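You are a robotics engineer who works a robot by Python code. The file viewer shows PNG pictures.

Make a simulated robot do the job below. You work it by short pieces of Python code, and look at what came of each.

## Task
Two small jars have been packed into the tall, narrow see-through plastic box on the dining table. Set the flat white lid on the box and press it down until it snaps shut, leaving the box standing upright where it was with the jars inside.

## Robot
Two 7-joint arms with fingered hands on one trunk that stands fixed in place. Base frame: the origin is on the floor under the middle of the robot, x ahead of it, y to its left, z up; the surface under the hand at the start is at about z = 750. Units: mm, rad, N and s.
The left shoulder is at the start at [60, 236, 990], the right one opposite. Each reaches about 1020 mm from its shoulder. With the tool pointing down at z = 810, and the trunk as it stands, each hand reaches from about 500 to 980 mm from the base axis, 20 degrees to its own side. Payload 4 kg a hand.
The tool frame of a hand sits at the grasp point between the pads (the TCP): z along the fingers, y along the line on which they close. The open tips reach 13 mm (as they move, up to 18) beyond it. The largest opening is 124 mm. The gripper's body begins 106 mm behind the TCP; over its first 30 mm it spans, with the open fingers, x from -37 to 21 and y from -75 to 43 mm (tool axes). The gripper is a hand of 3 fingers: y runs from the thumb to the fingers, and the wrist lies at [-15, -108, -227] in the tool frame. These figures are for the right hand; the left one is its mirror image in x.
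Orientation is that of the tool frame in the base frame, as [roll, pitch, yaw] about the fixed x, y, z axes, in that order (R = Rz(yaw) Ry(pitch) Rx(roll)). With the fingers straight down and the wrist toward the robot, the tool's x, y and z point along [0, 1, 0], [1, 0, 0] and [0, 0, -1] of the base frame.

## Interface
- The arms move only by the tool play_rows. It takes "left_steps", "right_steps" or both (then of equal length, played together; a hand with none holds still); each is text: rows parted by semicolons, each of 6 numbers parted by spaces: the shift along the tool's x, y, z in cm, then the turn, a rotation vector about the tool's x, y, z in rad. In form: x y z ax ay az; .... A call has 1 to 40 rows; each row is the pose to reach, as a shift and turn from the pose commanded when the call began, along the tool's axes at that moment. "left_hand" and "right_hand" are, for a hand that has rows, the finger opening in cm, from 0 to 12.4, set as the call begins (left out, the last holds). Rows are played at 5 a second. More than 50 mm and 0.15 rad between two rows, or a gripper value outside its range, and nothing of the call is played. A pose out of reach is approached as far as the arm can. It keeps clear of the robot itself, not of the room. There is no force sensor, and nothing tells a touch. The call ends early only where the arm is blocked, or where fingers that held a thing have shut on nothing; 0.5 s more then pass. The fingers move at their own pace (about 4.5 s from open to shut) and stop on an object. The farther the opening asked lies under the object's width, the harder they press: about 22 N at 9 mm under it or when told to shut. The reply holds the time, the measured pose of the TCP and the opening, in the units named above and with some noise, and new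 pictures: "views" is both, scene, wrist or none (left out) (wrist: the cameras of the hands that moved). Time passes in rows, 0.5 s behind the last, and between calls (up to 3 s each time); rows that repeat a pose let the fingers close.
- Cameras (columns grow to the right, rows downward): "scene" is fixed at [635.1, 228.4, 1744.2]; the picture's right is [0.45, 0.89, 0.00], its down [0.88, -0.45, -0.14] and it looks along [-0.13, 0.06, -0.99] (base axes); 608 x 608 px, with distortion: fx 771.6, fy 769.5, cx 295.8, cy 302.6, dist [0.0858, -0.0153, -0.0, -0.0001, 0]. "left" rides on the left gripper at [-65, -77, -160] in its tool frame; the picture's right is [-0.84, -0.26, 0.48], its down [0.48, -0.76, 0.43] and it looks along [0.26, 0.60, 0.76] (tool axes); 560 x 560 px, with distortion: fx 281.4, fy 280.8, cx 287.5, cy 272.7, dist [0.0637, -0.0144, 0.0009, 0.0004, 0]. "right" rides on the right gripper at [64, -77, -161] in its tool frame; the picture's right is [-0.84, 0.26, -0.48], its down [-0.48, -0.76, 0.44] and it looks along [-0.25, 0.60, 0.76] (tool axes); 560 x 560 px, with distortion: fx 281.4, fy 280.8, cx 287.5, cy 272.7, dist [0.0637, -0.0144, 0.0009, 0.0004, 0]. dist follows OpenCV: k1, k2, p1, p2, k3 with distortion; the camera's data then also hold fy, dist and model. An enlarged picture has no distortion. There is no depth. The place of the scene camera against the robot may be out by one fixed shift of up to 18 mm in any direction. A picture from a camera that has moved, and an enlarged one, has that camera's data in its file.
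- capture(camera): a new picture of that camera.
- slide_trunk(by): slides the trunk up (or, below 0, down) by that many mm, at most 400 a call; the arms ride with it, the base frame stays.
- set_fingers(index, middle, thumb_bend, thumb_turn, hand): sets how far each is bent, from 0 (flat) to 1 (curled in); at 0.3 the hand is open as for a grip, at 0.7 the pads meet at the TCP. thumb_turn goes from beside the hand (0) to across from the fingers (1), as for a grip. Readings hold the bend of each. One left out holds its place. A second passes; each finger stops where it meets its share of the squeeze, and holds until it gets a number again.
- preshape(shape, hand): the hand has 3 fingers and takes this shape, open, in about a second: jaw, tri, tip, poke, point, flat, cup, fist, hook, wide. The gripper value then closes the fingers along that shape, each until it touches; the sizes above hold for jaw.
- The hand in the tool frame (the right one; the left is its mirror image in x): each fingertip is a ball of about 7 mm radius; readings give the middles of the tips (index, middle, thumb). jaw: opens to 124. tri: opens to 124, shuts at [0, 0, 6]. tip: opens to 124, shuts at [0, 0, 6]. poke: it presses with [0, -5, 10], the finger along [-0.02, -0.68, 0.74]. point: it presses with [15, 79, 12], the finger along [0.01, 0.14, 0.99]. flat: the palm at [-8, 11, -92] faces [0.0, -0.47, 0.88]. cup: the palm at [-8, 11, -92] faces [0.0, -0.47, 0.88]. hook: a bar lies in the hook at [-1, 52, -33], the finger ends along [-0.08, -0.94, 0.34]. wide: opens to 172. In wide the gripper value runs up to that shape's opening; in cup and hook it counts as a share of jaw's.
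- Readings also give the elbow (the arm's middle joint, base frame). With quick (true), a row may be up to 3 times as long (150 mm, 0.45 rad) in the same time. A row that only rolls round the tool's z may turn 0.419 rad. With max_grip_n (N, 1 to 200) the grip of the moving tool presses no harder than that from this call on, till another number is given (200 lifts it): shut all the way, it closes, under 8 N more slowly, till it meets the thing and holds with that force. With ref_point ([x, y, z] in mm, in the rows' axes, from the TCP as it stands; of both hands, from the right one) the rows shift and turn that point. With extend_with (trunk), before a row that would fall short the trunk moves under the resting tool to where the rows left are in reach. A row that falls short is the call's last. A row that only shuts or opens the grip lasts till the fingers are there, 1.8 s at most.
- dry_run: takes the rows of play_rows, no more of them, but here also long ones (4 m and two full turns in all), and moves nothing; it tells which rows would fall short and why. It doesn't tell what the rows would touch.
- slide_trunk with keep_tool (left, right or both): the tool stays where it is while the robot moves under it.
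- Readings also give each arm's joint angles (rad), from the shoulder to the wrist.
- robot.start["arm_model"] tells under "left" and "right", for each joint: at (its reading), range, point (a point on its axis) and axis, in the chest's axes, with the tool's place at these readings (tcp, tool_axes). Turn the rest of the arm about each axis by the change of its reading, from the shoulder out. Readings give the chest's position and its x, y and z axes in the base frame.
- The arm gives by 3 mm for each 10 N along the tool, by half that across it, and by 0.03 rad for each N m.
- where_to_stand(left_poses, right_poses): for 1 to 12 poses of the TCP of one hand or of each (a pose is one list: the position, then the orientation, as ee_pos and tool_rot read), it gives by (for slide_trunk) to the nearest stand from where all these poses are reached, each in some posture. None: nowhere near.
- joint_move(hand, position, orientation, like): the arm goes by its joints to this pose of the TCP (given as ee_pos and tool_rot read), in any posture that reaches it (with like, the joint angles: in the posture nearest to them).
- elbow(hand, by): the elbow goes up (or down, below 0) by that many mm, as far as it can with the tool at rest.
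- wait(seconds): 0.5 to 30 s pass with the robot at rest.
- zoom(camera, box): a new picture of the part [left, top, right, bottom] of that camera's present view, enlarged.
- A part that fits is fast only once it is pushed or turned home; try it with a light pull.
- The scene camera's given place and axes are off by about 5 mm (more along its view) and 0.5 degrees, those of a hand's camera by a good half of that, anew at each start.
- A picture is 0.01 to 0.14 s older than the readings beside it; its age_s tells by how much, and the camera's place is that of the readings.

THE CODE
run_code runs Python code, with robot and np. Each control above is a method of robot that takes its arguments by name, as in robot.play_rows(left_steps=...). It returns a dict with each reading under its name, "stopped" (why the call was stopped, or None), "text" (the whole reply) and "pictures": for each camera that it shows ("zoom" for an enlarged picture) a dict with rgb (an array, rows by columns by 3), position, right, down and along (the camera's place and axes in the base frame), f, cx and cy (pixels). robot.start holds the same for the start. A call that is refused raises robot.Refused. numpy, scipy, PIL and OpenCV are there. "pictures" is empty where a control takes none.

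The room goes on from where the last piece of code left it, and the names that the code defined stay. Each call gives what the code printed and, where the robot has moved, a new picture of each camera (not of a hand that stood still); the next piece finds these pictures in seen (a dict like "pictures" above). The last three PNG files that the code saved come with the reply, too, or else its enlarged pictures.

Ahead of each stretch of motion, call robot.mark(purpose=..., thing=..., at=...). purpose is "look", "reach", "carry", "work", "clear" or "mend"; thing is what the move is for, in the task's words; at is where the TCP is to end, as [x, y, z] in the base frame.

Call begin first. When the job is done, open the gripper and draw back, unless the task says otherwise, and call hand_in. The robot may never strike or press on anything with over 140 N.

Request:
begin()

```text
The code runs in /workdir/runs/start0.
time: 0.0
left_ee_pos: [472.7, 544.6, 1100.5]
left_tool_rot: [-3.14, 0.002, 1.571]
left_gripper_width: 123.8
left_shape: jaw
left_bend: [0.3, 0.3, 0.3, 0.98]
left_fingertips: [[-7.3, 68.9, 5.1], [8.3, 69.2, 5.5], [-0.5, -68.6, 2.4]]
left_joint angles: [0.45, -0.138, -0.087, 1.731, 0.086, 0.829, -0.693]
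left_elbow: [45.8, 366.3, 1365.4]
right_ee_pos: [633.1, 11.5, 1094.1]
right_tool_rot: [-3.141, 0.002, 1.571]
right_gripper_width: 123.6
right_shape: jaw
right_bend: [0.3, 0.3, 0.3, 0.98]
right_fingertips: [[7.6, 69.6, 4.9], [-9.8, 69.0, 4.7], [0.0, -69.1, 1.5]]
right_joint angles: [-0.831, 0.475, -0.297, 1.503, -0.627, 0.871, 0.808]
right_elbow: [213.4, -208.8, 1359.7]
trunk travel left (down, up): [-353.0, 237.0]
chest position: [0.7, 1.6, 989.5]
chest axes: [[1.0, 0.0002, -0.0014], [-0.0002, 1.0, -0.0011], [0.0014, 0.0011, 1.0]]
at 0 s; pictures: scene, right, left
```

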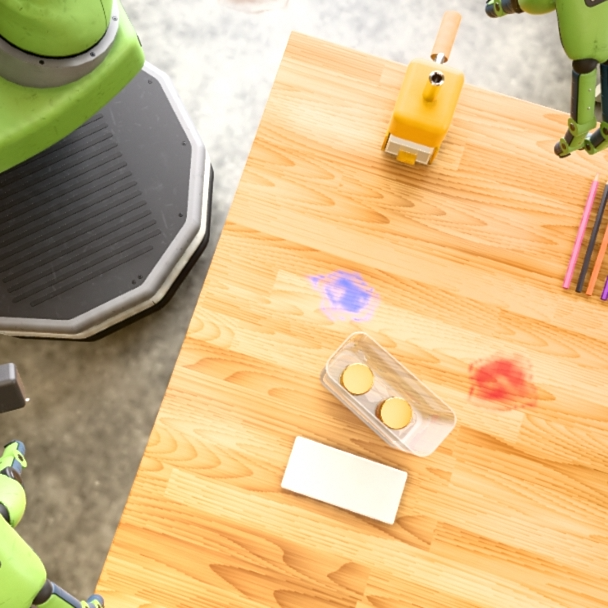

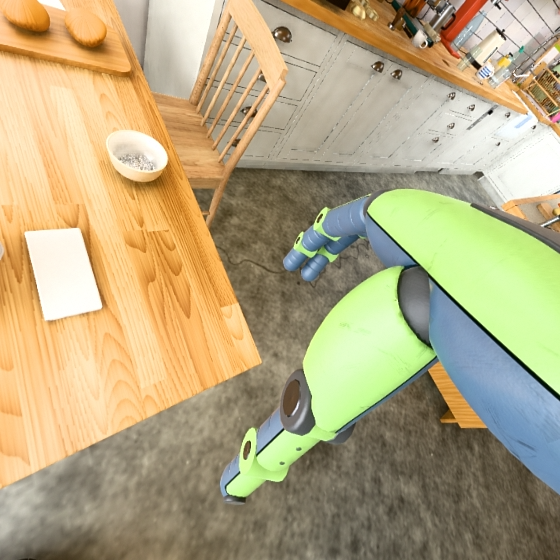

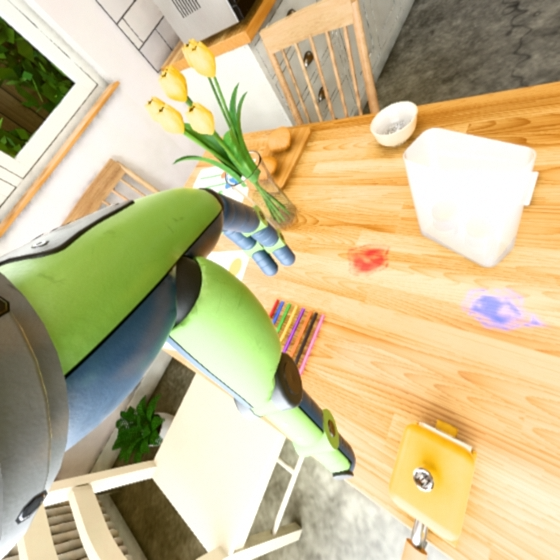

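```python
from PIL import Image
import cv2
S=robot.start
print(S.keys())
for k,p in S['pictures'].items():
    print(k,{a:b for a,b in p.items() if a!='rgb'})
print(S['arm_model'])
z1=robot.zoom(camera='scene',box=[270,320,480,530])
print(z1['text'])
z1p=z1['pictures']['zoom']
print({a:b for a,b in z1p.items() if a!='rgb'}, z1p['rgb'].shape)
z2=robot.zoom(camera='left',box=[380,100,560,280]); z2p=z2['pictures']['zoom']
z3=robot.zoom(camera='right',box=[0,200,140,340]); z3p=z3['pictures']['zoom']
```

```text
dict_keys(['stopped', 'text', 'time', 'left_ee_pos', 'left_tool_rot', 'left_gripper_width', 'left_shape', 'left_bend', 'left_fingertips', 'left_joint angles', 'left_elbow', 'right_ee_pos', 'right_tool_rot', 'right_gripper_width', 'right_shape', 'right_bend', 'right_fingertips', 'right_joint angles', 'right_elbow', 'trunk travel left (down, up)', 'chest position', 'chest axes', 'pictures', 'arm_model'])
scene {'position': array([ 635.1,  228.4, 1744.2]), 'right': array([0.4535, 0.8912, 0.    ]), 'down': array([ 0.8823, -0.449 , -0.1409]), 'along': array([-0.1256,  0.0639, -0.99  ]), 'f': 771.6, 'cx': 295.8, 'cy': 302.6, 'fy': 769.5, 'dist': array([ 0.0858, -0.0153, -0.    , -0.0001,  0.    ]), 'model': 'radial', 'age_s': 0.047}
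right {'position': array([ 558. ,   78. , 1256.1]), 'right': array([ 0.2576, -0.8363,  0.484 ]), 'down': array([-0.7594, -0.485 , -0.4339]), 'along': array([ 0.5975, -0.2557, -0.7599]), 'f': 281.4, 'cx': 287.5, 'cy': 272.7, 'fy': 280.8, 'dist': array([ 0.0637, -0.0144,  0.0009,  0.0004,  0.    ]), 'model': 'radial', 'age_s': 0.047}
left {'position': array([ 397.4,  478.9, 1261.6]), 'right': array([-0.2562, -0.8384, -0.4812]), 'down': array([-0.7601,  0.4823, -0.4354]), 'along': array([ 0.597 ,  0.2542, -0.7608]), 'f': 281.4, 'cx': 287.5, 'cy': 272.7, 'fy': 280.8, 'dist': array([ 0.0637, -0.0144,  0.0009,  0.0004,  0.    ]), 'model': 'radial', 'age_s': 0.026}
{'left': {'at': [0.45029, -0.13701, -0.08692, 1.73137, 0.08587, 0.82938, -0.69307], 'range': [[-2.25147, 2.25147], [-1.46608, 2.05949], [-2.56563, 2.56563], [0.03491, 2.56563], [-2.86234, 2.86234], [-2.00713, 2.00713], [-3.00197, 3.00197]], 'point': [[58.9, 175.7, -161.1], [58.7, 234.5, 0.6], [43.8, 268.3, 114.1], [42.7, 367.6, 377.0], [145.4, 437.9, 390.3], [362.5, 557.0, 340.8], [404.7, 557.1, 284.9]], 'axis': [[-0.0013, 0.3419, 0.9397], [-0.4348, 0.8461, -0.3084], [0.1243, -0.2828, -0.9511], [-0.5106, 0.8036, -0.3057], [-0.8597, -0.4716, 0.196], [-0.5099, 0.7695, -0.3845], [-0.6031, -0.001, 0.7977]], 'slides': [False, False, False, False, False, False, False], 'tcp': [470.5, 542.2, 114.2], 'tool_axes': [[-0.0002, 1.0, 0.0011], [1.0, 0.0002, 0.0016], [0.0016, 0.0011, -1.0]]}, 'right': {'at': [-0.8306, 0.47421, -0.29723, 1.50203, -0.62588, 0.87074, 0.80879], 'range': [[-2.25147, 2.25147], [-1.46608, 2.05949], [-2.56563, 2.56563], [0.03491, 2.56563], [-2.86234, 2.86234], [-2.00713, 2.00713], [-3.00197, 3.00197]], 'point': [[58.9, -177.5, -161.5], [58.7, -236.6, 0.1], [95.2, -235.4, 113.6], [211.6, -210.6, 368.3], [317.7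, -145.9, 383.1], [522.2, -6.0, 333.9], [564.4, -6.0, 278.1]], 'axis': [[0.0013, 0.3439, -0.939], [-0.7387, 0.6333, 0.2309], [0.3067, 0.0106, 0.9518], [-0.5304, 0.8322, 0.1616], [0.8096, 0.5538, -0.1948], [-0.5773, 0.6906, -0.4357], [0.6032, 0.001, -0.7976]], 'slides': [False, False, False, False, False, False, False], 'tcp': [630.2, 9.3, 107.4], 'tool_axes': [[-0.0003, 1.0, 0.001], [1.0, 0.0003, 0.0017], [0.0017, 0.001, -1.0]]}}
2.91 times; it has an f, cx and cy of its own
{'position': array([ 635.1,  228.4, 1744.2]), 'right': array([0.4535, 0.8912, 0.    ]), 'down': array([ 0.8823, -0.449 , -0.1409]), 'along': array([-0.1256,  0.0639, -0.99  ]), 'f': 2243.0, 'cx': 74.9, 'cy': -50.3, 'age_s': 0.047} (608, 608, 3)
at 0 s; pictures: 002_zoom.png, 003_zoom.png, 004_zoom.png
```

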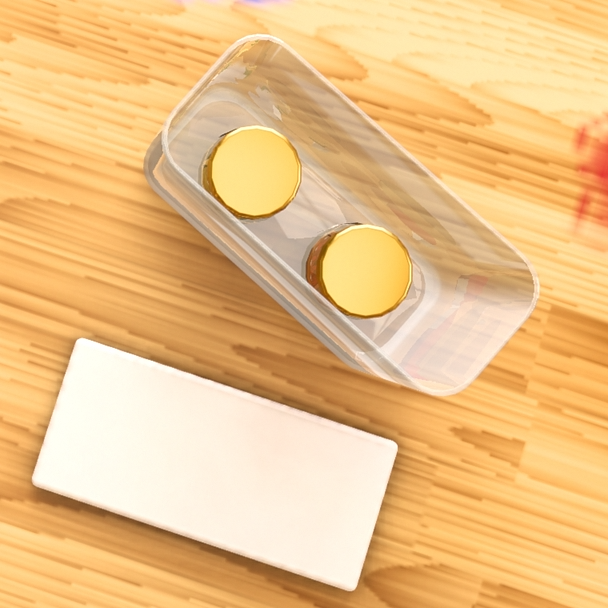

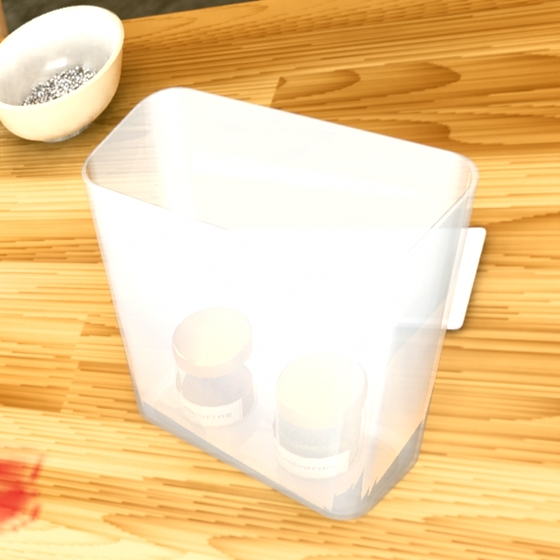

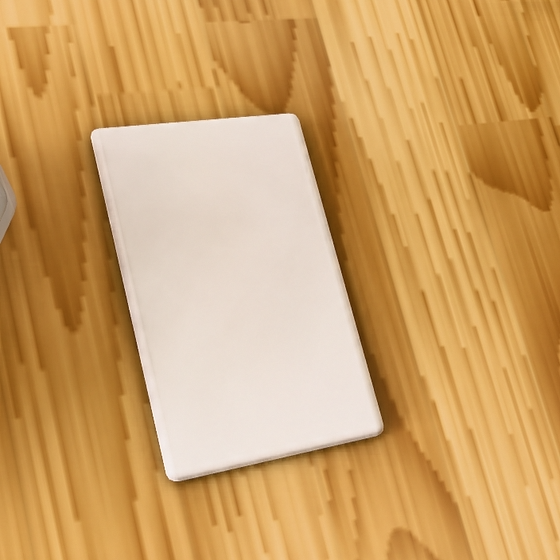

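```python
np.set_printoptions(precision=1,suppress=True,linewidth=160)
def ray(p,u,v):
    x=(u-p['cx'])/p['f']; y=(v-p['cy'])/p.get('fy',p['f'])
    if 'dist' in p and p['dist'] is not None:
        K=np.array([[p['f'],0,p['cx']],[0,p.get('fy',p['f']),p['cy']],[0,0,1]])
        x,y=cv2.undistortPoints(np.array([[[u,v]]],float),K,np.array(p['dist'],float))[0,0]
    d=np.array(p['along'])+x*np.array(p['right'])+y*np.array(p['down'])
    return np.array(p['position'],float),d/np.linalg.norm(d)
def onz(p,u,v,z):
    o,d=ray(p,u,v); return o+d*(z-o[2])/d[2]
def proj(p,X):
    X=np.atleast_2d(X)-np.array(p['position'])
    M=np.array([p['right'],p['down'],p['along']],float)
    c=np.linalg.solve(M.T,X.T).T
    x=c[:,0]/c[:,2];y=c[:,1]/c[:,2]
    if 'dist' in p and p['dist'] is not None:
        k1,k2,p1,p2,k3=p['dist'];r2=x*x+y*y;s=1+k1*r2+k2*r2**2+k3*r2**3
        x,y=x*s+2*p1*x*y+p2*(r2+2*x*x),y*s+p1*(r2+2*y*y)+2*p2*x*y
    return np.c_[p['cx']+p['f']*x,p['cy']+p.get('fy',p['f'])*y]
def tri(*rs):
    A=np.zeros((3,3));b=np.zeros(3)
    for o,d in rs:
        M=np.eye(3)-np.outer(d,d);A+=M;b+=M@o
    X=np.linalg.solve(A,b)
    return X,[round(float(np.linalg.norm(np.cross(X-o,d))),1) for o,d in rs]
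ls=[(78,336),(400,442),(357,593),(30,485)]
lr=[(168,483),(90,129),(298,112),(385,433)]
for a,b in zip(ls,lr):
    print(tri(ray(z1p,*a),ray(z3p,*b)), onz(z1p,*a,760), onz(z3p,*b,760))
bs=[(262,35),(540,285),(447,395),(163,145)]
bl=[(440,268),(83,170),(175,88),(477,165)]
for a,b in zip(bs,bl):
    print(tri(ray(z1p,*a),ray(z2p,*b)))
zl=robot.zoom(camera='right',box=[20,270,110,330])['pictures']['zoom']
zl2=robot.zoom(camera='left',box=[490,135,560,215])['pictures']['zoom']
zl3=robot.zoom(camera='scene',box=[275,410,415,550])['pictures']['zoom']
```

```text
(array([659.8, 217.4, 771.9]), [1.4, 1.4]) [661.3 216.6 760. ] [661.  221.6 760. ]
(array([761.8, 319.1, 770.7]), [1.1, 1.1]) [764.1 319.5 760. ] [765.4 325.1 760. ]
(array([808.7, 274. , 768.5]), [1.4, 1.4]) [811.3 273.5 760. ] [812.  278.4 760. ]
(array([705.7, 171.7, 770.8]), [2.0, 2.0]) [708.1 169.7 760. ] [707.4 175.1 760. ]
(array([586.6, 317.9, 961.3]), [8.2, 8.2])
(array([712.8, 369.1, 957.9]), [0.6, 0.6])
(array([730. , 320.7, 955.7]), [3.1, 3.1])
(array([611.6, 276.2, 957.2]), [1.2, 1.2])
at 0 s; pictures: 005_zoom.png, 006_zoom.png, 007_zoom.png
```

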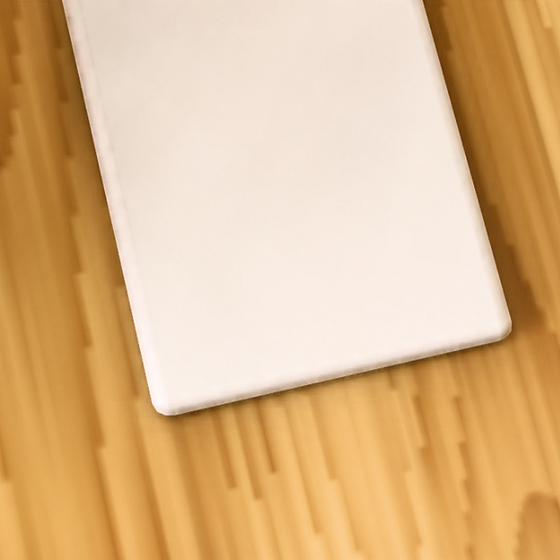

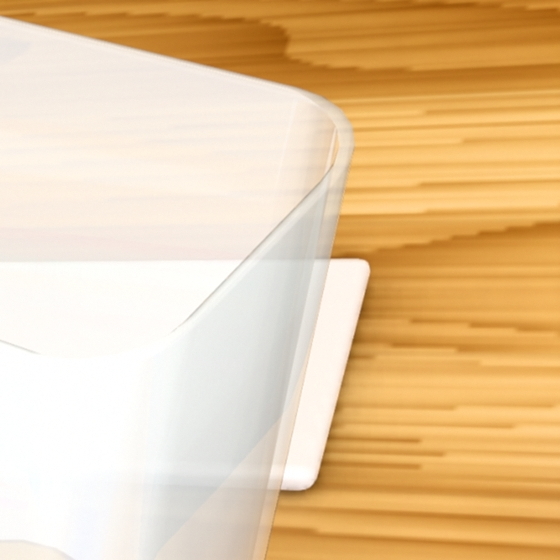

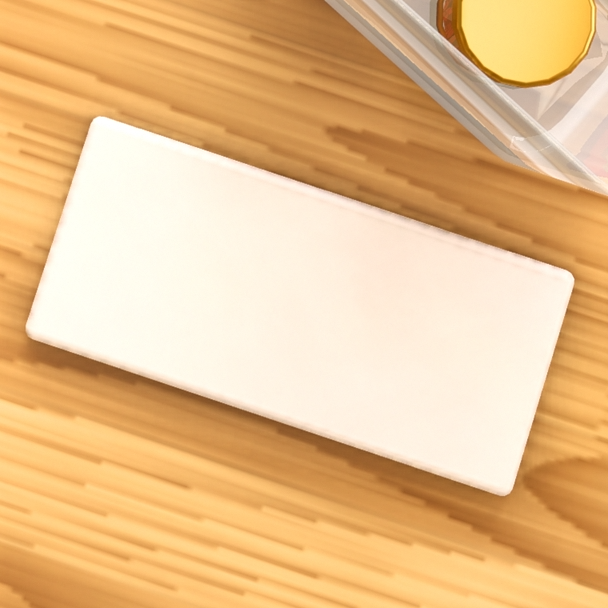

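```python
def ortho(p,z,x0,x1,y0,y1,res=1.0):
    xs=np.arange(x1,x0,-res); ys=np.arange(y1,y0,-res)
    X,Y=np.meshgrid(xs,ys,indexing='ij')
    uv=proj(p,np.c_[X.ravel(),Y.ravel(),np.full(X.size,z)]).reshape(X.shape+(2,)).astype(np.float32)
    return cv2.remap(np.ascontiguousarray(p['rgb']),uv[...,0],uv[...,1],cv2.INTER_LINEAR)
P0=S['pictures']
ims=[ortho(P0[k],750,350,1050,-50,650,1.2) for k in ['scene','left','right']]
Image.fromarray(np.hstack(ims)).save('o.png')
za=robot.zoom(camera='scene',box=[448,0,608,160])['pictures']['zoom']
zb=robot.zoom(camera='scene',box=[0,358,250,608])['pictures']['zoom']
Image.fromarray(np.hstack([za['rgb'],zb['rgb']])).save('h.png')
def Rm(rpy):
    from scipy.spatial.transform import Rotation as Ro
    return Ro.from_euler('xyz',rpy).as_matrix()
from scipy.spatial.transform import Rotation as Ro
for h,p in (('left',za),('right',zb)):
    T=np.array(S[h+'_ee_pos'])+np.array(S[h+'_fingertips'])@Rm(S[h+'_tool_rot']).T
    print(T,proj(p,T))
```

```text
[[ 541.6  537.3 1095.3]
 [ 541.9  552.9 1094.9]
 [ 404.1  544.1 1098.2]] [[450.3 577.8]
 [509.8 549.6]
 [185.5  52.4]]
[[ 702.7   19.1 1089.1]
 [ 702.1    1.7 1089.4]
 [ 564.    11.5 1092.6]] [[246.8 609.1]
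 [198.  632.6]
 [ 50.3 239.8]]
at 0 s; pictures: o.png, h.png
```

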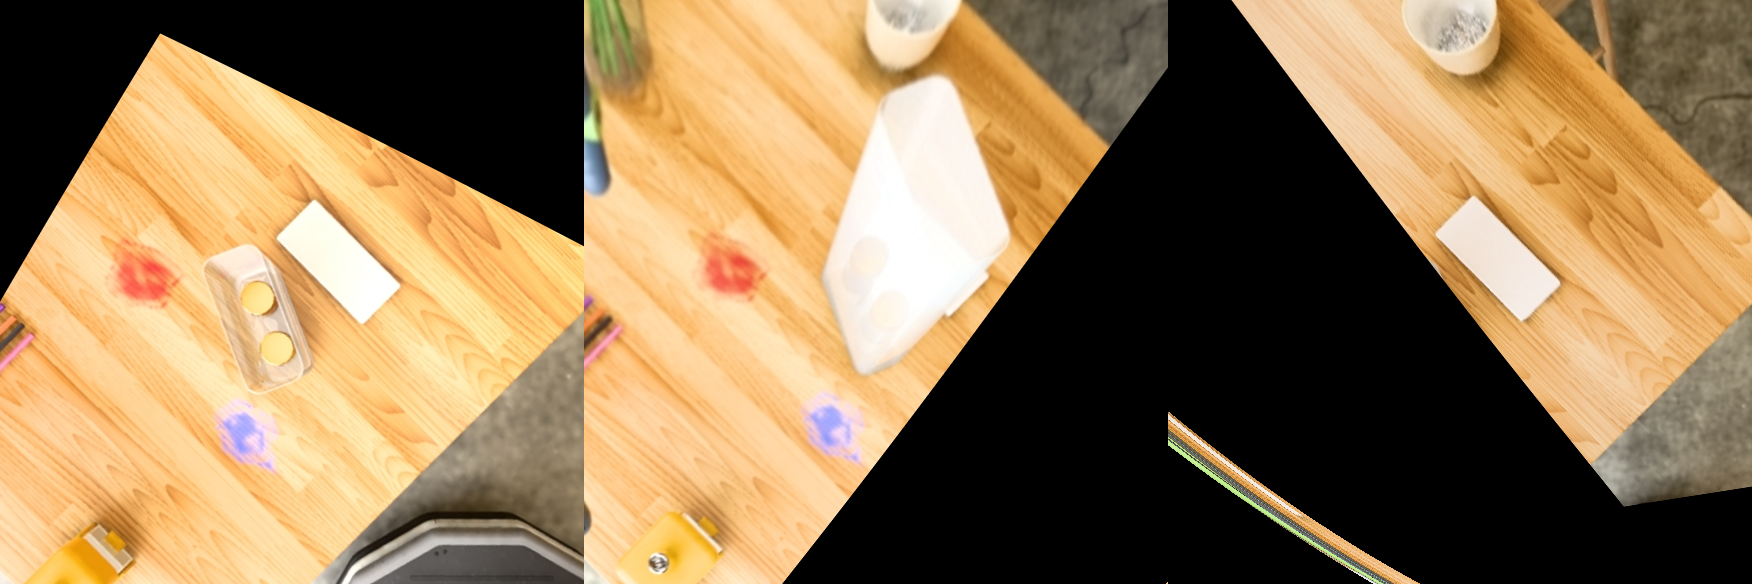

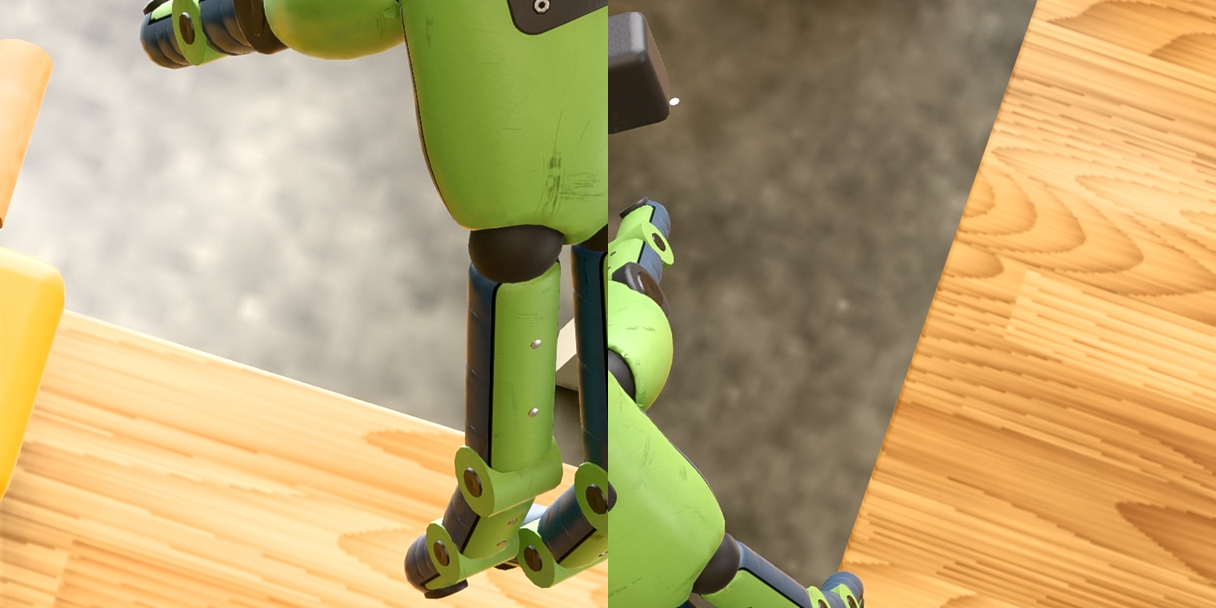

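```python
def Z(cam,box): return robot.zoom(camera=cam,box=list(map(int,box)))['pictures']['zoom']
rf=Z('right',[270,180,390,300]); rt=Z('right',[200,390,320,510])
lf=Z('left',[190,175,310,295]); lt=Z('left',[260,370,380,490])
def draw(p,X,col=(255,0,0),r=3,img=None):
    im=np.ascontiguousarray(p['rgb']).copy() if img is None else img
    for u,v in proj(p,X):
        cv2.circle(im,(int(round(u*16)),int(round(v*16))),int(r*16),col,1,cv2.LINE_AA,4)
    return im
def tips(S,h): return np.array(S[h+'_ee_pos'])+np.array(S[h+'_fingertips'])@Rm(S[h+'_tool_rot']).T
def drawtips(p,S,h):
    im=np.ascontiguousarray(p['rgb']).copy()
    for t in tips(S,h):
        d=t-p['position']; n=d/np.linalg.norm(d); a=np.cross(n,[0,0,1.]);a/=np.linalg.norm(a);b=np.cross(n,a)
        th=np.linspace(0,2*np.pi,40)
        draw(p,t+7*(np.outer(np.cos(th),a)+np.outer(np.sin(th),b)),r=1,img=im)
    return im
Image.fromarray(np.vstack([np.hstack([drawtips(rf,S,'right'),drawtips(rt,S,'right')]),np.hstack([drawtips(lf,S,'left'),drawtips(lt,S,'left')])])).save('f.png')
```

```text
at 0 s; pictures: f.png
```

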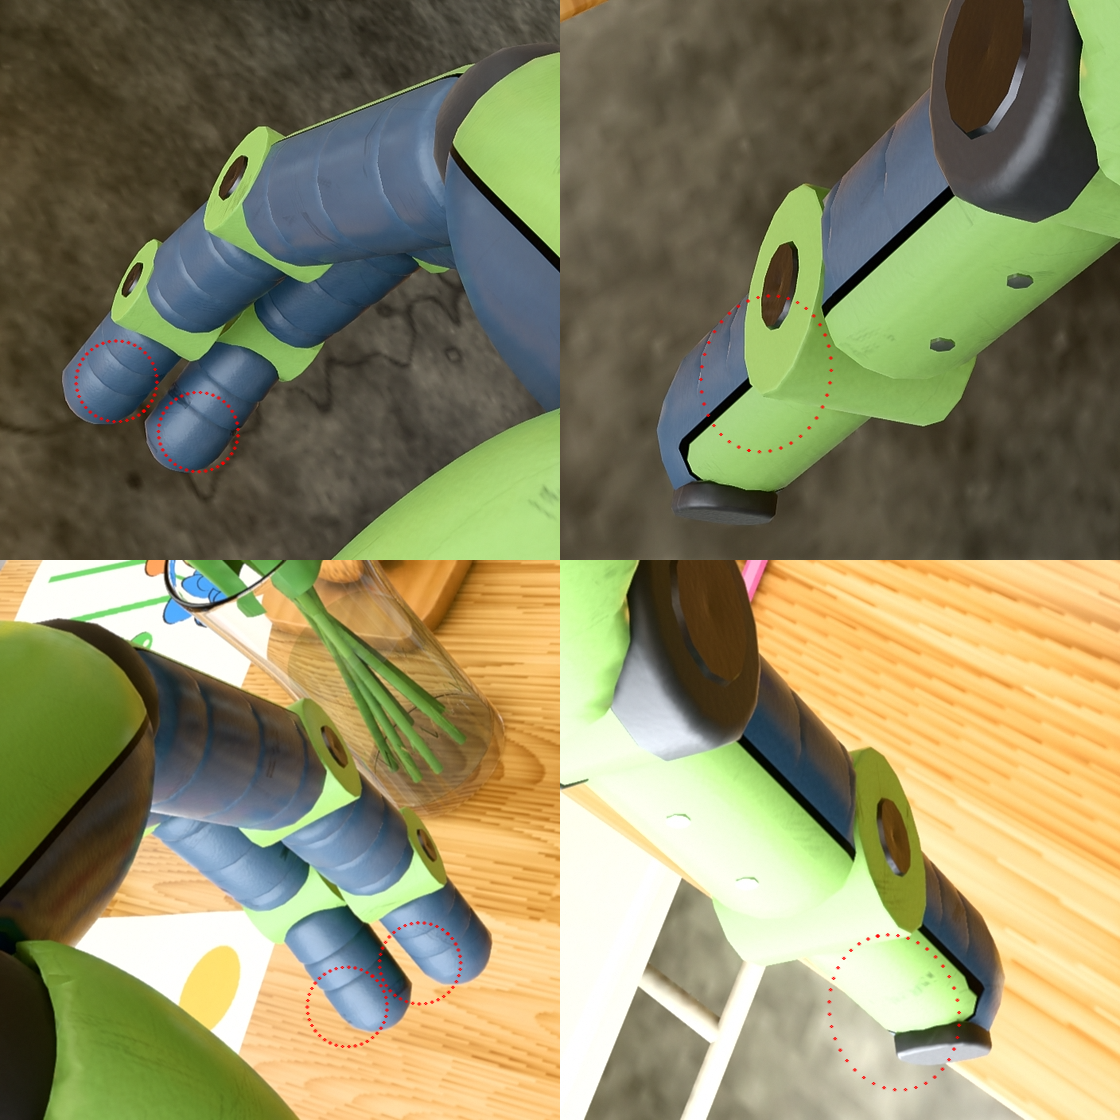

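```python
from scipy.optimize import least_squares
def Z(cam,box):
    p=dict(robot.zoom(camera=cam,box=list(map(int,box)))['pictures']['zoom']); p['cam']=cam; return p
for p,c in ((z1p,'scene'),(z2p,'left'),(z3p,'right'),(zl,'right'),(zl2,'left'),(zl3,'scene'),(za,'scene'),(zb,'scene'),(rf,'right'),(rt,'right'),(lf,'left'),(lt,'left')): p['cam']=c
for k in P0: P0[k]['cam']=k
D={k:np.zeros(6) for k in ('scene','left','right')}
def cor(p,DD=None):
    d=(DD or D)[p['cam']]
    M=np.array([p['right'],p['down'],p['along']],float).T
    U,_,Vt=np.linalg.svd(M);M=U@Vt
    q=dict(p); q['position']=np.array(p['position'])+M@d[:3]
    M2=M@Ro.from_rotvec(d[3:]/1000).as_matrix()
    q['right'],q['down'],q['along']=M2.T
    return q
def rays(p,uv):
    uv=np.atleast_2d(np.array(uv,float))
    if p.get('dist') is not None:
        K=np.array([[p['f'],0,p['cx']],[0,p.get('fy',p['f']),p['cy']],[0,0,1]])
        xy=cv2.undistortPoints(uv[:,None,:],K,np.array(p['dist'],float))[:,0]
    else: xy=(uv-[p['cx'],p['cy']])/p['f']
    d=p['along']+xy[:,:1]*p['right']+xy[:,1:]*p['down']
    return d/np.linalg.norm(d,axis=1,keepdims=True)
def onzs(p,uv,z):
    d=rays(p,uv);o=np.array(p['position']);return o+d*((z-o[2])/d[:,2:3])
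def hp(im,s1=1.0,s2=6):
    g=im.astype(np.float32)[...,1:].mean(2)
    return cv2.GaussianBlur(g,(0,0),s1)-cv2.GaussianBlur(g,(0,0),s2)
def match(pa,pb,z,reg,res=0.6,w=40,s=22,thr=0.7,step=40):
    A=ortho(cor(pa),z,*reg,res);B=ortho(cor(pb),z,*reg,res)
    def wood(I):
        I=I.astype(int);return (I[...,0]-I[...,2]>35)&(I[...,0]>120)
    va=wood(A)&wood(B)
    a=hp(A);b=hp(B);out=[]
    for i in range(w+s,a.shape[0]-w-s,step):
        for j in range(w+s,a.shape[1]-w-s,step):
            if va[i-w-s:i+w+s,j-w-s:j+w+s].mean()<0.97: continue
            r=cv2.matchTemplate(b[i-w-s:i+w+s+1,j-w-s:j+w+s+1],a[i-w:i+w+1,j-w:j+w+1],cv2.TM_CCOEFF_NORMED)
            k=np.unravel_index(r.argmax(),r.shape)
            if r[k]<thr or min(k)<1 or max(k)>2*s-1: continue
            y,x=k
            H=np.array([[r[y+1,x]+r[y-1,x]-2*r[k],(r[y+1,x+1]+r[y-1,x-1]-r[y+1,x-1]-r[y-1,x+1])/4],[0,r[y,x+1]+r[y,x-1]-2*r[k]]]);H[1,0]=H[0,1]
            ev=np.linalg.eigvalsh(-H)
            if ev[0]<0.006: continue
            dd=-np.linalg.solve(H,[(r[y+1,x]-r[y-1,x])/2,(r[y,x+1]-r[y,x-1])/2])
            di=y-s+dd[0];dj=x-s+dd[1]
            Xa=[reg[1]-i*res,reg[3]-j*res,z];Xb=[reg[1]-(i+di)*res,reg[3]-(j+dj)*res,z]
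            out.append((proj(cor(pa),Xa)[0],proj(cor(pb),Xb)[0],r[k],Xa[:2],(-di*res,-dj*res)))
    return out
s1=Z('scene',[100,330,378,608]); s2=Z('scene',[330,330,608,608]); s3=Z('scene',[200,60,480,340]); s4=Z('scene',[328,130,608,410])
r1=Z('right',[0,90,200,290]); r2=Z('right',[0,270,220,490])
l1=Z('left',[320,230,540,450]); l2=Z('left',[270,110,450,290])
MM=[]
for pa,pb in ((s1,r1),(s1,r2),(s2,r1),(s3,l1),(s4,l1),(s2,l2),(r1,l2)):
    m=match(pa,pb,750,(300,1100,-50,700))
    print(len(m))
    for x in m[::max(1,len(m)//5)]: print('   ',round(float(x[2]),2),np.array(x[3]),np.array(x[4]))
    if m: MM.append((pa,pb,np.array([x[0] for x in m]),np.array([x[1] for x in m])))
Image.fromarray(np.hstack([r1['rgb'],l2['rgb']])).save('a.png')
```

```text
2
    0.98 [822.8 182.8] [2.  7.2]
    0.99 [798.8 182.8] [1.9 7.2]
46
    0.99 [774.8 110.8] [1.9 7.1]
    1.0 [726.8  86.8] [1.7 7.1]
    1.0 [702.8  14.8] [1.3 6.6]
    0.98 [654.8 110.8] [1.3 7. ]
    0.99 [630.8  62.8] [1.2 6.8]
    0.98 [558.8 134.8] [1.2 7.5]
20
    0.99 [942.8 422.8] [3.  8.5]
    0.99 [894.8 398.8] [2.9 8.5]
    0.98 [870.8 374.8] [2.8 8.5]
    0.99 [870.8 278.8] [2.5 7.7]
    1.0 [846.8 278.8] [2.5 7.8]
32
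    0.98 [582.8 470.8] [ 7. -4.]
    0.98 [534.8 494.8] [ 7.9 -3.8]
    0.99 [510.8 470.8] [ 7.7 -4.1]
    0.99 [486.8 446.8] [ 8.  -3.9]
    0.99 [462.8 446.8] [ 8.2 -3.8]
    0.99 [438.8 422.8] [ 8.4 -3.7]
95
    0.98 [726.8 542.8] [ 6.  -4.3]
    0.99 [654.8 422.8] [ 6.6 -3.5]
    0.98 [582.8 590.8] [ 7.  -4.8]
    0.99 [534.8 566.8] [ 7.3 -4.8]
    0.99 [486.8 542.8] [ 7.8 -4.6]
65
    0.98 [942.8 446.8] [ 4.7 -3.6]
    0.99 [870.8 494.8] [ 4.9 -4. ]
    0.97 [822.8 494.8] [ 5.1 -4.2]
    0.99 [774.8 518.8] [ 5.6 -4.2]
    0.99 [726.8 518.8] [ 6.  -4.2]
30
    0.93 [1062.8  446.8] [  0.6 -12. ]
    0.97 [1014.8  470.8] [  1.2 -12. ]
    0.97 [990.8 422.8] [  1.7 -11.6]
    0.97 [942.8 422.8] [  1.8 -11.9]
    0.97 [918.8 374.8] [  2.4 -11.3]
at 0 s; pictures: a.png
```

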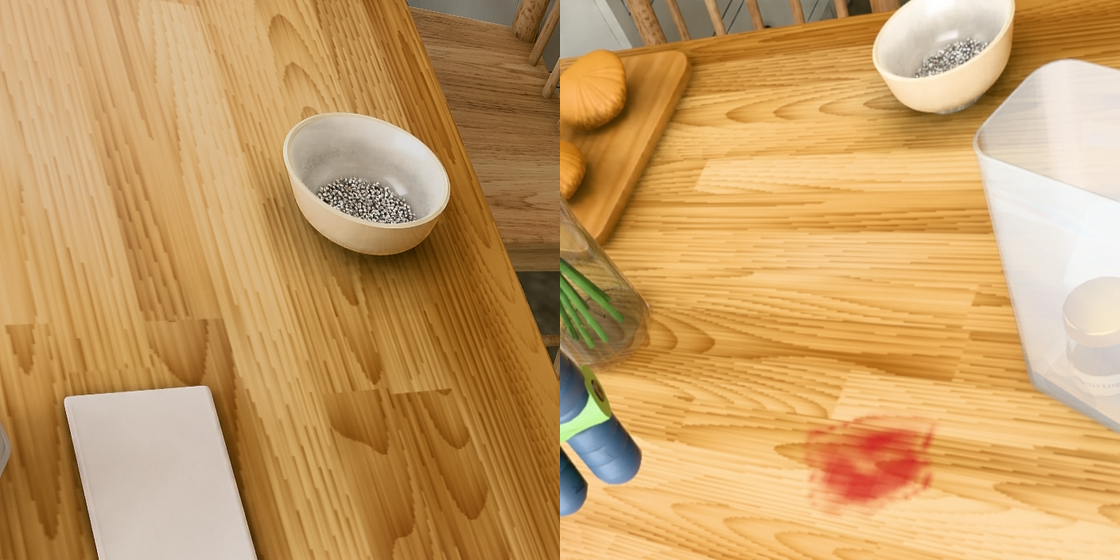

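```python
PO=[]  # (pic, uv, X, sigma_mm)
TR=tips(S,'right');TL=tips(S,'left')
PO+=[(rf,(107,378),TR[0],.7),(rf,(190,427),TR[1],.7),(rt,(161,425),TR[2],.9),(lf,(446,378),TL[0],.7),(lf,(366,425),TL[1],.7),(lt,(380,400),TL[2],.9),(za,(171,38),TL[2],.9),(za,(434,563),TL[0],.9),(zb,(39,220),TR[2],1.2)]
def bundle():
    def f(x):
        DD={'scene':x[0:6],'left':x[6:12],'right':x[12:18]};h=x[18]
        r=[x[0:3]/[8,8,10],x[3:6]/8,x[6:9]/3,x[9:12]/5,x[12:15]/3,x[15:18]/5,[(h-750)/8]]
        for pa,pb,ua,ub in MM:
            e=(onzs(cor(pa,DD),ua,h)-onzs(cor(pb,DD),ub,h))[:,:2].ravel()
            r.append(e/0.3*min(1,(20/len(ua))**.5))
        for p,uv,X,s in PO:
            q=cor(p,DD);r.append(np.cross(X-q['position'],rays(q,uv)[0])/s)
        return np.concatenate(r)
    o=least_squares(f,np.r_[np.zeros(18),750],loss='soft_l1',f_scale=2)
    x=o.x;D.update({'scene':x[0:6],'left':x[6:12],'right':x[12:18]})
    sd=np.sqrt(np.diag(np.linalg.inv(o.jac.T@o.jac)))
    print(D,x[18],'sd',sd,'rms',np.sqrt((o.fun**2).mean()),o.fun[-3*len(PO):])
    return x[18]
H=bundle()
for a,b in zip(ls,lr):
    print(tri(ray(cor(z1p),*a),ray(cor(z3p),*b)))
for a,b in zip(bs,bl):
    print(tri(ray(cor(z1p),*a),ray(cor(z2p),*b)))
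print(tri(ray(cor(zl2),372,259),ray(cor(zl),510,330),ray(cor(zl3),24,336)))
print(tri(ray(cor(zl2),314,480),ray(cor(zl),160,408),ray(cor(zl3),94,114)))
b1=Z('scene',[310,320,410,420]);b2=Z('scene',[375,370,475,470]);b3=Z('left',[395,115,495,215]);b4=Z('left',[450,120,550,220])
Image.fromarray(np.hstack([b1['rgb'],b2['rgb']])).save('a.png')
Image.fromarray(np.hstack([b3['rgb'],b4['rgb']])).save('b.png')
```

```text
{'scene': array([ 3.2,  4.6,  1. , -0. ,  1.1, -2.8]), 'left': array([-3.7,  3.6, -2.6, -2.9, -3.4,  0.8]), 'right': array([ 1.8,  1. ,  7.4,  3.2,  1.9, -3.1])} 746.696666446214 sd [1.6 1.8 0.9 2.1 1.9 1.2 0.6 0.5 0.8 1.  1.4 1.1 0.5 0.5 0.9 1.2 1.6 1.1 1.4] rms 0.3248154039949257 [-0.6 -0.2 -0.4 -0.2 -0.8  0.2  0.8  1.  -0.4 -0.2 -0.2 -0.2  1.5 -0.4  1.1 -1.3  0.7  0.2 -0.8 -0.8 -0.1 -0.7 -0.5 -0.1  1.1  0.9 -0.4]
(array([667.6, 218.7, 747.8]), [0.1, 0.1])
(array([771.2, 322.5, 751.4]), [0.4, 0.4])
(array([819.1, 276.3, 750.1]), [0.4, 0.4])
(array([714.9, 171.6, 748.1]), [0.2, 0.2])
(array([590.7, 319.3, 952.7]), [9.9, 9.9])
(array([718.9, 372.1, 950.4]), [0.8, 0.8])
(array([736. , 323.1, 948.7]), [3.8, 3.8])
(array([616.1, 277.3, 949.3]), [0.5, 0.5])
(array([714.2, 172. , 752.6]), [0.4, 0.3, 0.4])
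(array([668.1, 218.2, 751.9]), [0.4, 0.8, 0.5])
at 0 s; pictures: a.png, b.png
```

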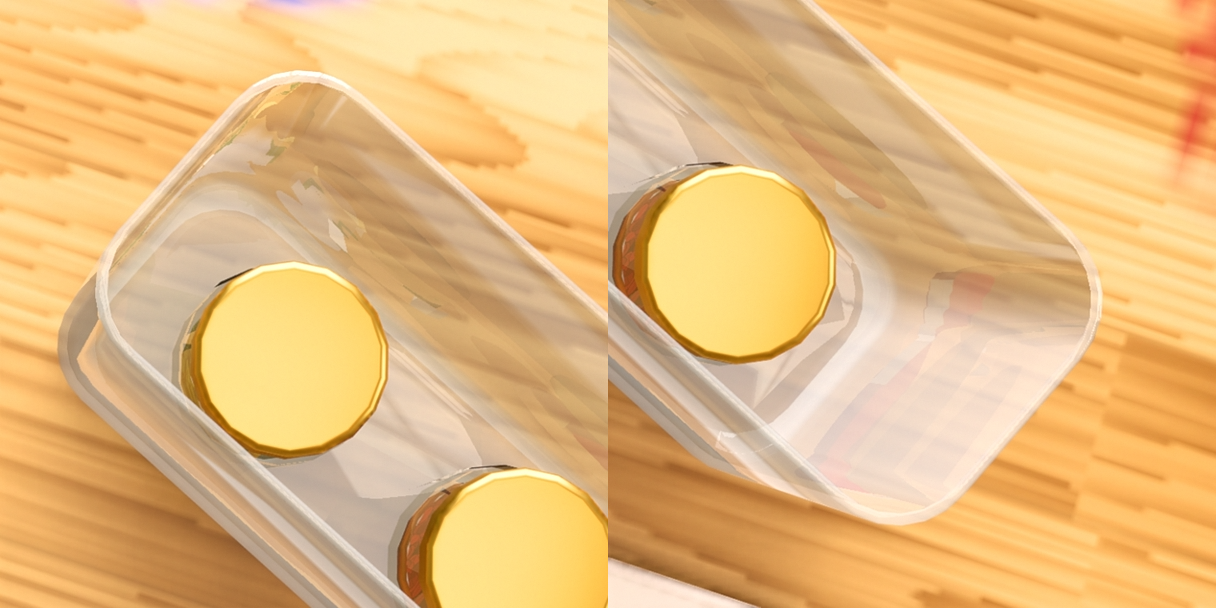

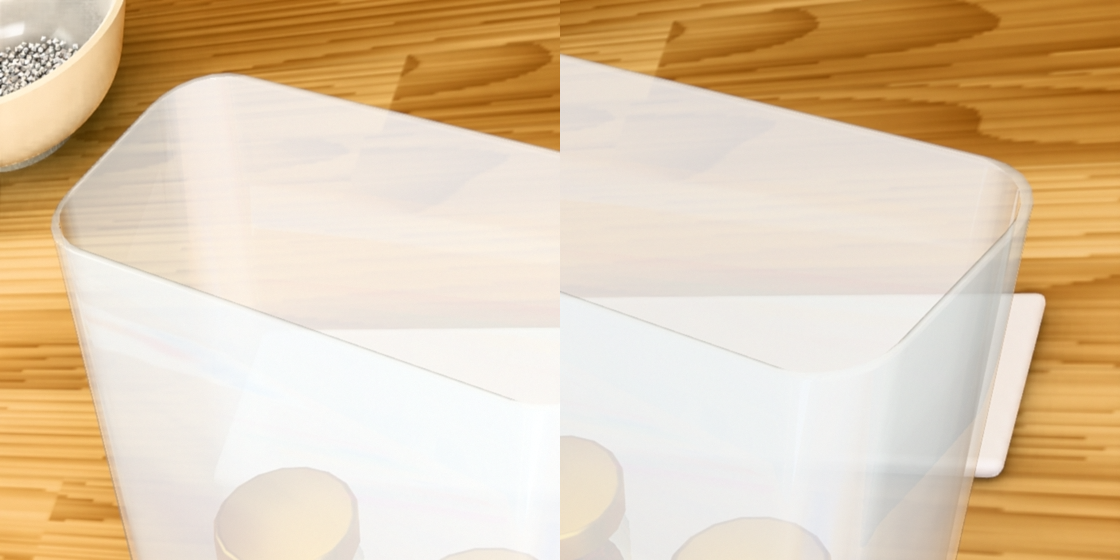

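```python
from scipy.ndimage import map_coordinates
from scipy.spatial import ConvexHull
def sat(im):
    I=im.astype(np.float32);return I[...,2]   # blue channel: wood dark, white bright
def edgepts(p,uv,nrm,half=10,ch=None,sign=-1,minc=8):
    g=cv2.GaussianBlur(sat(p['rgb']) if ch is None else ch,(0,0),0.8);out=[]
    t=np.arange(-half,half+.01,.25)
    for a,n in zip(uv,nrm):
        q=a+t[:,None]*n
        if q.min()<2 or q.max()>g.shape[0]-3: continue
        v=map_coordinates(g,[q[:,1],q[:,0]],order=3,prefilter=False);dv=np.gradient(v,t)*sign
        k=dv.argmax()
        if dv[k]>minc and 2<k<len(t)-3: out.append(q[k])
    return np.array(out)
def segpts(a,b,n=15,lo=.08,hi=.92):
    a=np.array(a,float);b=np.array(b,float);d=(b-a)/np.linalg.norm(b-a)
    return a+np.linspace(lo,hi,n)[:,None]*(b-a),np.tile([d[1],-d[0]],(n,1))
def polyedges(p,poly,closed=True,**k):
    o=[]
    for i in range(len(poly)-(0 if closed else 1)):
        e=edgepts(p,*segpts(poly[i],poly[(i+1)%len(poly)]),**k)
        if len(e): o.append(e)
    return np.vstack(o)
LE=[(zl3,polyedges(zl3,[(94,114),(577,272),(510,497),(24,336)])),(z3p,polyedges(z3p,[(90,129),(298,112),(385,433),(168,483)])),(zl2,polyedges(zl2,[(335,258),(372,259),(315,490),(283,490)],False))]
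def sildist(p,uv,V,r):
    # signed distance (mm) of rays from the outline of hull(V) + sphere r
    o=np.array(p['position']);d=rays(p,uv)
    hull=ConvexHull(proj({k:v for k,v in p.items() if k!='dist'},V)).vertices
    A=V[hull];B=np.roll(A,-1,0);c=V.mean(0)
    N=np.cross(A-o,B-o);N/=np.linalg.norm(N,axis=1,keepdims=True);N*=-np.sign(N@(c-o))[:,None]
    k=(d@N.T).argmax(1);e=(B-A)[k]
    m=np.cross(d,e);m/=np.linalg.norm(m,axis=1,keepdims=True);m*=np.sign((m*N[k]).sum(1))[:,None]
    return ((o-A[k])*m).sum(1)-r
def boxV(c,R,L,W,T,r):
    return c+np.array([[a*(L/2-r),b*(W/2-r),z*max(T/2-r,.01)] for a in(-1,1) for b in(-1,1) for z in(-1,1)])@R.T
for r in (1,1.5,2,2.5):
  def f(x): return np.concatenate([sildist(cor(p),uv,boxV(x[:3],Rm([0,0,x[3]]),x[4],x[5],x[6],r),r) for p,uv in LE])
  o=least_squares(f,[743,247,753,.785,147,66,6],loss='soft_l1',f_scale=.3);print(r,o.x,np.degrees(o.x[3]),o.fun.std())
def rrect(c,yaw,L,W,r,n=8,m=14):
    P=[];N=[]
    for k,(a,b) in enumerate([(1,1),(-1,1),(-1,-1),(1,-1)]):
        cc=np.array([a*(L/2-r),b*(W/2-r)])
        for t in np.linspace(k*np.pi/2,(k+1)*np.pi/2,n):
            nn=np.array([np.cos(t),np.sin(t)]);P.append(cc+r*nn);N.append(nn)
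        a2,b2=[(1,1),(-1,1),(-1,-1),(1,-1)][(k+1)%4];c2=np.array([a2*(L/2-r),b2*(W/2-r)])
        for t in np.linspace(0,1,m+2)[1:-1]: P.append(cc+(c2-cc)*t+r*nn);N.append(nn)
    R=Rm([0,0,yaw]);return np.array(c)+np.c_[P,np.zeros(len(P))]@R.T,np.c_[N,np.zeros(len(P))]@R.T
def rrd(X,c,yaw,L,W,r):
    q=np.abs((X-c)@Rm([0,0,yaw]))[:,:2]-[L/2-r,W/2-r]
    return np.linalg.norm(np.maximum(q,0),axis=1)+np.minimum(q.max(1),0)-r
BE=[(b1,np.vstack([polyedges(b1,[(110,241),(248,91)],False),polyedges(b1,[(345,83),(600,308)],False),[(300,70.5),(96,290),(270,77),(99,262)]])),
    (b2,np.vstack([polyedges(b2,[(210,4),(472,237)],False),polyedges(b2,[(480,337),(345,500)],False),[(494,290),(290,525),(486,258),(322,518)]])),
    (b3,np.vstack([polyedges(b3,[(62,200),(172,88)],False),polyedges(b3,[(245,75),(555,151)],False),[(52,226),(222,73),(195,77)]])),
    (b4,np.vstack([polyedges(b4,[(5,56),(425,156)],False),[(472,200),(455,171)]]))]
BI=[(b3,np.array([(83,250),(300,325),(515,401)])),(b4,np.array([(5,291),(220,367),(342,342),(445,230)])),(b1,np.array([(130,349),(262,460),(412,597)]))]
def f(x):
    c=np.array(x[:3])
    return np.concatenate([rrd(onzs(cor(p),uv,x[2]),c,*x[3:7]) for p,uv in BE]+[rrd(onzs(cor(p),uv,x[2]),c,*x[3:7])+x[7] for p,uv in BI])
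o=least_squares(f,[665,324,950,.36,146,66,14,2],loss='soft_l1',f_scale=.3);print(o.x,np.degrees(o.x[3]),o.fun.std(),o.fun[-10:]);BX=o.x
Pp,_=rrect(BX[:3],*BX[3:7]);Pb=Pp.copy();Pb[:,2]=H
Image.fromarray(np.hstack([draw(cor(z1p),np.vstack([Pp,Pb]),r=1)[:560],draw(cor(z2p),np.vstack([Pp,Pb]),r=1)])).save('a.png')
```

```text
1 [742.6 246.9 750.4   0.8 146.7  66.3   5.2] 45.0310717684402 0.12824910965928785
1.5 [742.6 246.9 750.4   0.8 146.7  66.3   5.8] 45.03271542399195 0.12809806002938923
2 [742.6 246.9 750.4   0.8 146.8  66.3   6.5] 45.03437683194362 0.12827586041140046
2.5 [742.6 246.9 750.3   0.8 146.8  66.3   7.1] 45.036051099073575 0.1287808670847185
[667.1 325.1 948.2   0.4 140.5  60.8  15.5   2.5] 21.053159828475025 0.18927302434137572 [ 0.1 -0.1  0.2 -0.5 -0.2  1.3  0.5  0.4 -0.6 -0.4]
at 0 s; pictures: a.png
```

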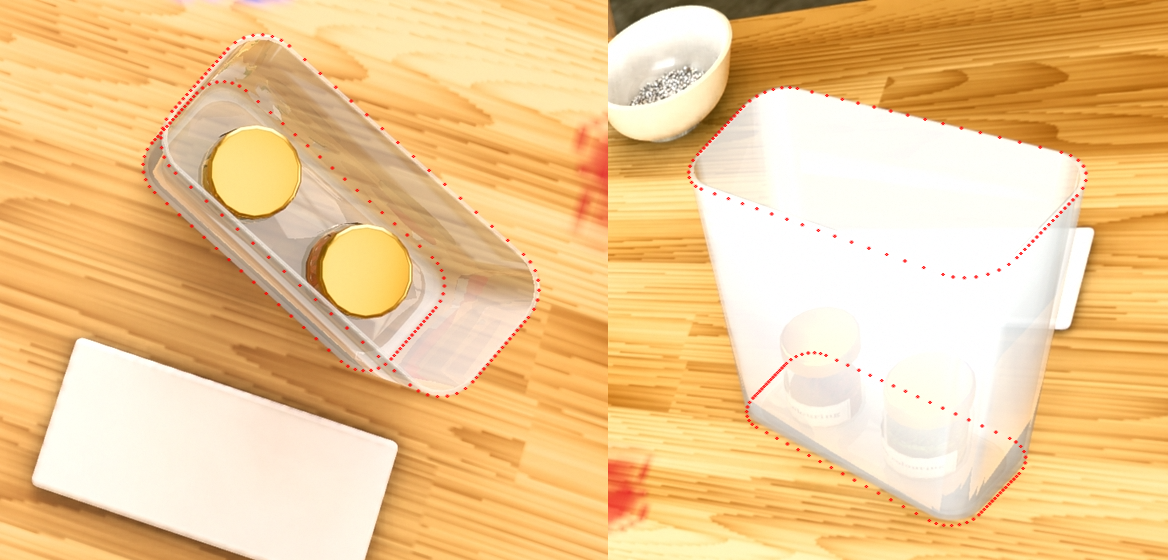

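```python
RL=Rm(S['left_tool_rot']);pL=np.array(S['left_ee_pos'])
for n,a,p,b in (('PIP',(472,482),lf,(333,185)),('DIP',(440,553),lf,(427,283)),('thIP',(187,28),lt,(331,276))):
    X,e=tri(ray(cor(za),*a),ray(cor(p),*b));print(n,(X-pL)@RL,e)
def Rdown(ang):
    y=np.array([np.cos(np.radians(ang)),np.sin(np.radians(ang)),0]);z=np.array([0,0,-1.]);return np.c_[np.cross(y,z),y,z]
def row(p0,R0,p,R):
    return np.r_[R0.T@(np.array(p)-p0)/10,Ro.from_matrix(R0.T@R).as_rotvec()]
def txt(rows): return '; '.join(' '.join('%.4f'%v for v in r) for r in rows)
RR=Rm(S['right_tool_rot']);pR=np.array(S['right_ee_pos'])
AM=S['arm_model'];CH=np.array(S['chest position']);CA=np.array(S['chest axes']).T
def fk(h,q,dz=0):
    m=AM[h];R=np.eye(3);t=np.zeros(3);pts=[]
    for i in range(7):
        a=np.array(m['axis'][i]);p=np.array(m['point'][i]);pts.append(R@p+t)
        Ri=Ro.from_rotvec(a/np.linalg.norm(a)*(q[i]-m['at'][i])).as_matrix()
        t=R@(p-Ri@p)+t;R=R@Ri
    c=CH+[0,0,dz]
    return CA@(R@np.array(m['tcp'])+t)+c,CA@R@np.array(m['tool_axes']).T,np.array(pts)@CA.T+c
def ik(h,p,R,q0,dz=0,w=3):
    rg=np.array(AM[h]['range'])
    def f(q):
        a,b,_=fk(h,q,dz);return np.r_[a-p,300*Ro.from_matrix(b@R.T).as_rotvec(),w*(q-q0)]
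    o=least_squares(f,np.clip(q0,rg[:,0]+.06,rg[:,1]-.06),bounds=(rg[:,0]+.05,rg[:,1]-.05));return o.x,np.linalg.norm(o.fun[:6])
for h,p0,R0 in (('right',pR,RR),('left',pL,RL)):
  for ang in (135,45,-45):
    ps=[([743,247,860],ang),([743,247,764],ang),([743,247,1000],ang),([667,325,1000],ang-24),([667,325,950],ang-24)]
    r=robot.dry_run(**{h+'_steps':txt([row(p0,R0,p,Rdown(a)) for p,a in ps])})
    print(h,ang,r['text'])
```

```text
PIP [-17.4  65.5 -46.9] [0.4, 0.4]
DIP [-15.9  71.1 -15.3] [0.4, 0.4]
thIP [ -9.2 -59.5 -21.6] [0.4, 0.4]
right 135 right hand would fall short: row 1, 2, 3, 4, 5 (row 1: the arm is stretched; short by 90.0 mm and 0.611 rad; no clear posture reaches the last pose from here; it does with the tool turned by [0.192, -0.489, 0.0] rad about the base axes; with extend_with the robot looks for a place from which the rows are in reach)
right fingertips at the last pose, as now bent (base frame): [[634.0, 386.0, 947.0], [650.0, 392.0, 947.0], [691.0, 260.0, 950.0]]
right 45 every row is in reach
right fingertips at the last pose, as now bent (base frame): [[728.0, 357.0, 947.0], [734.0, 341.0, 947.0], [602.0, 300.0, 950.0]]
right -45 right hand would fall short: row 1, 2, 3, 4, 5 (row 1: the arm is stretched; short by 50.0 mm and 0.105 rad; no clear posture reaches the last pose from here; with extend_with the robot looks for a place from which the rows are in reach)
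right fingertips at the last pose, as now bent (base frame): [[698.0, 263.0, 947.0], [682.0, 257.0, 947.0], [641.0, 389.0, 950.0]]
left 135 left hand would fall short: row 3 (row 3: joint 6 at its end (1 is at the shoulder); short by 71.0 mm and 0.017 rad; another posture of the arm reaches the last pose; with extend_with the robot looks for a place from which the rows are in reach)
left fingertips at the last pose, as now bent (base frame): [[650.0, 391.0, 947.0], [634.0, 385.0, 947.0], [692.0, 260.0, 949.0]]
left 45 every row is in reach
left fingertips at the last pose, as now bent (base frame): [[734.0, 341.0, 947.0], [728.0, 357.0, 947.0], [602.0, 299.0, 949.0]]
left -45 every row is in reach
left fingertips at the last pose, as now bent (base frame): [[684.0, 257.0, 946.0], [700.0, 263.0, 946.0], [642.0, 389.0, 950.0]]
at 0 s; pictures: scene
```

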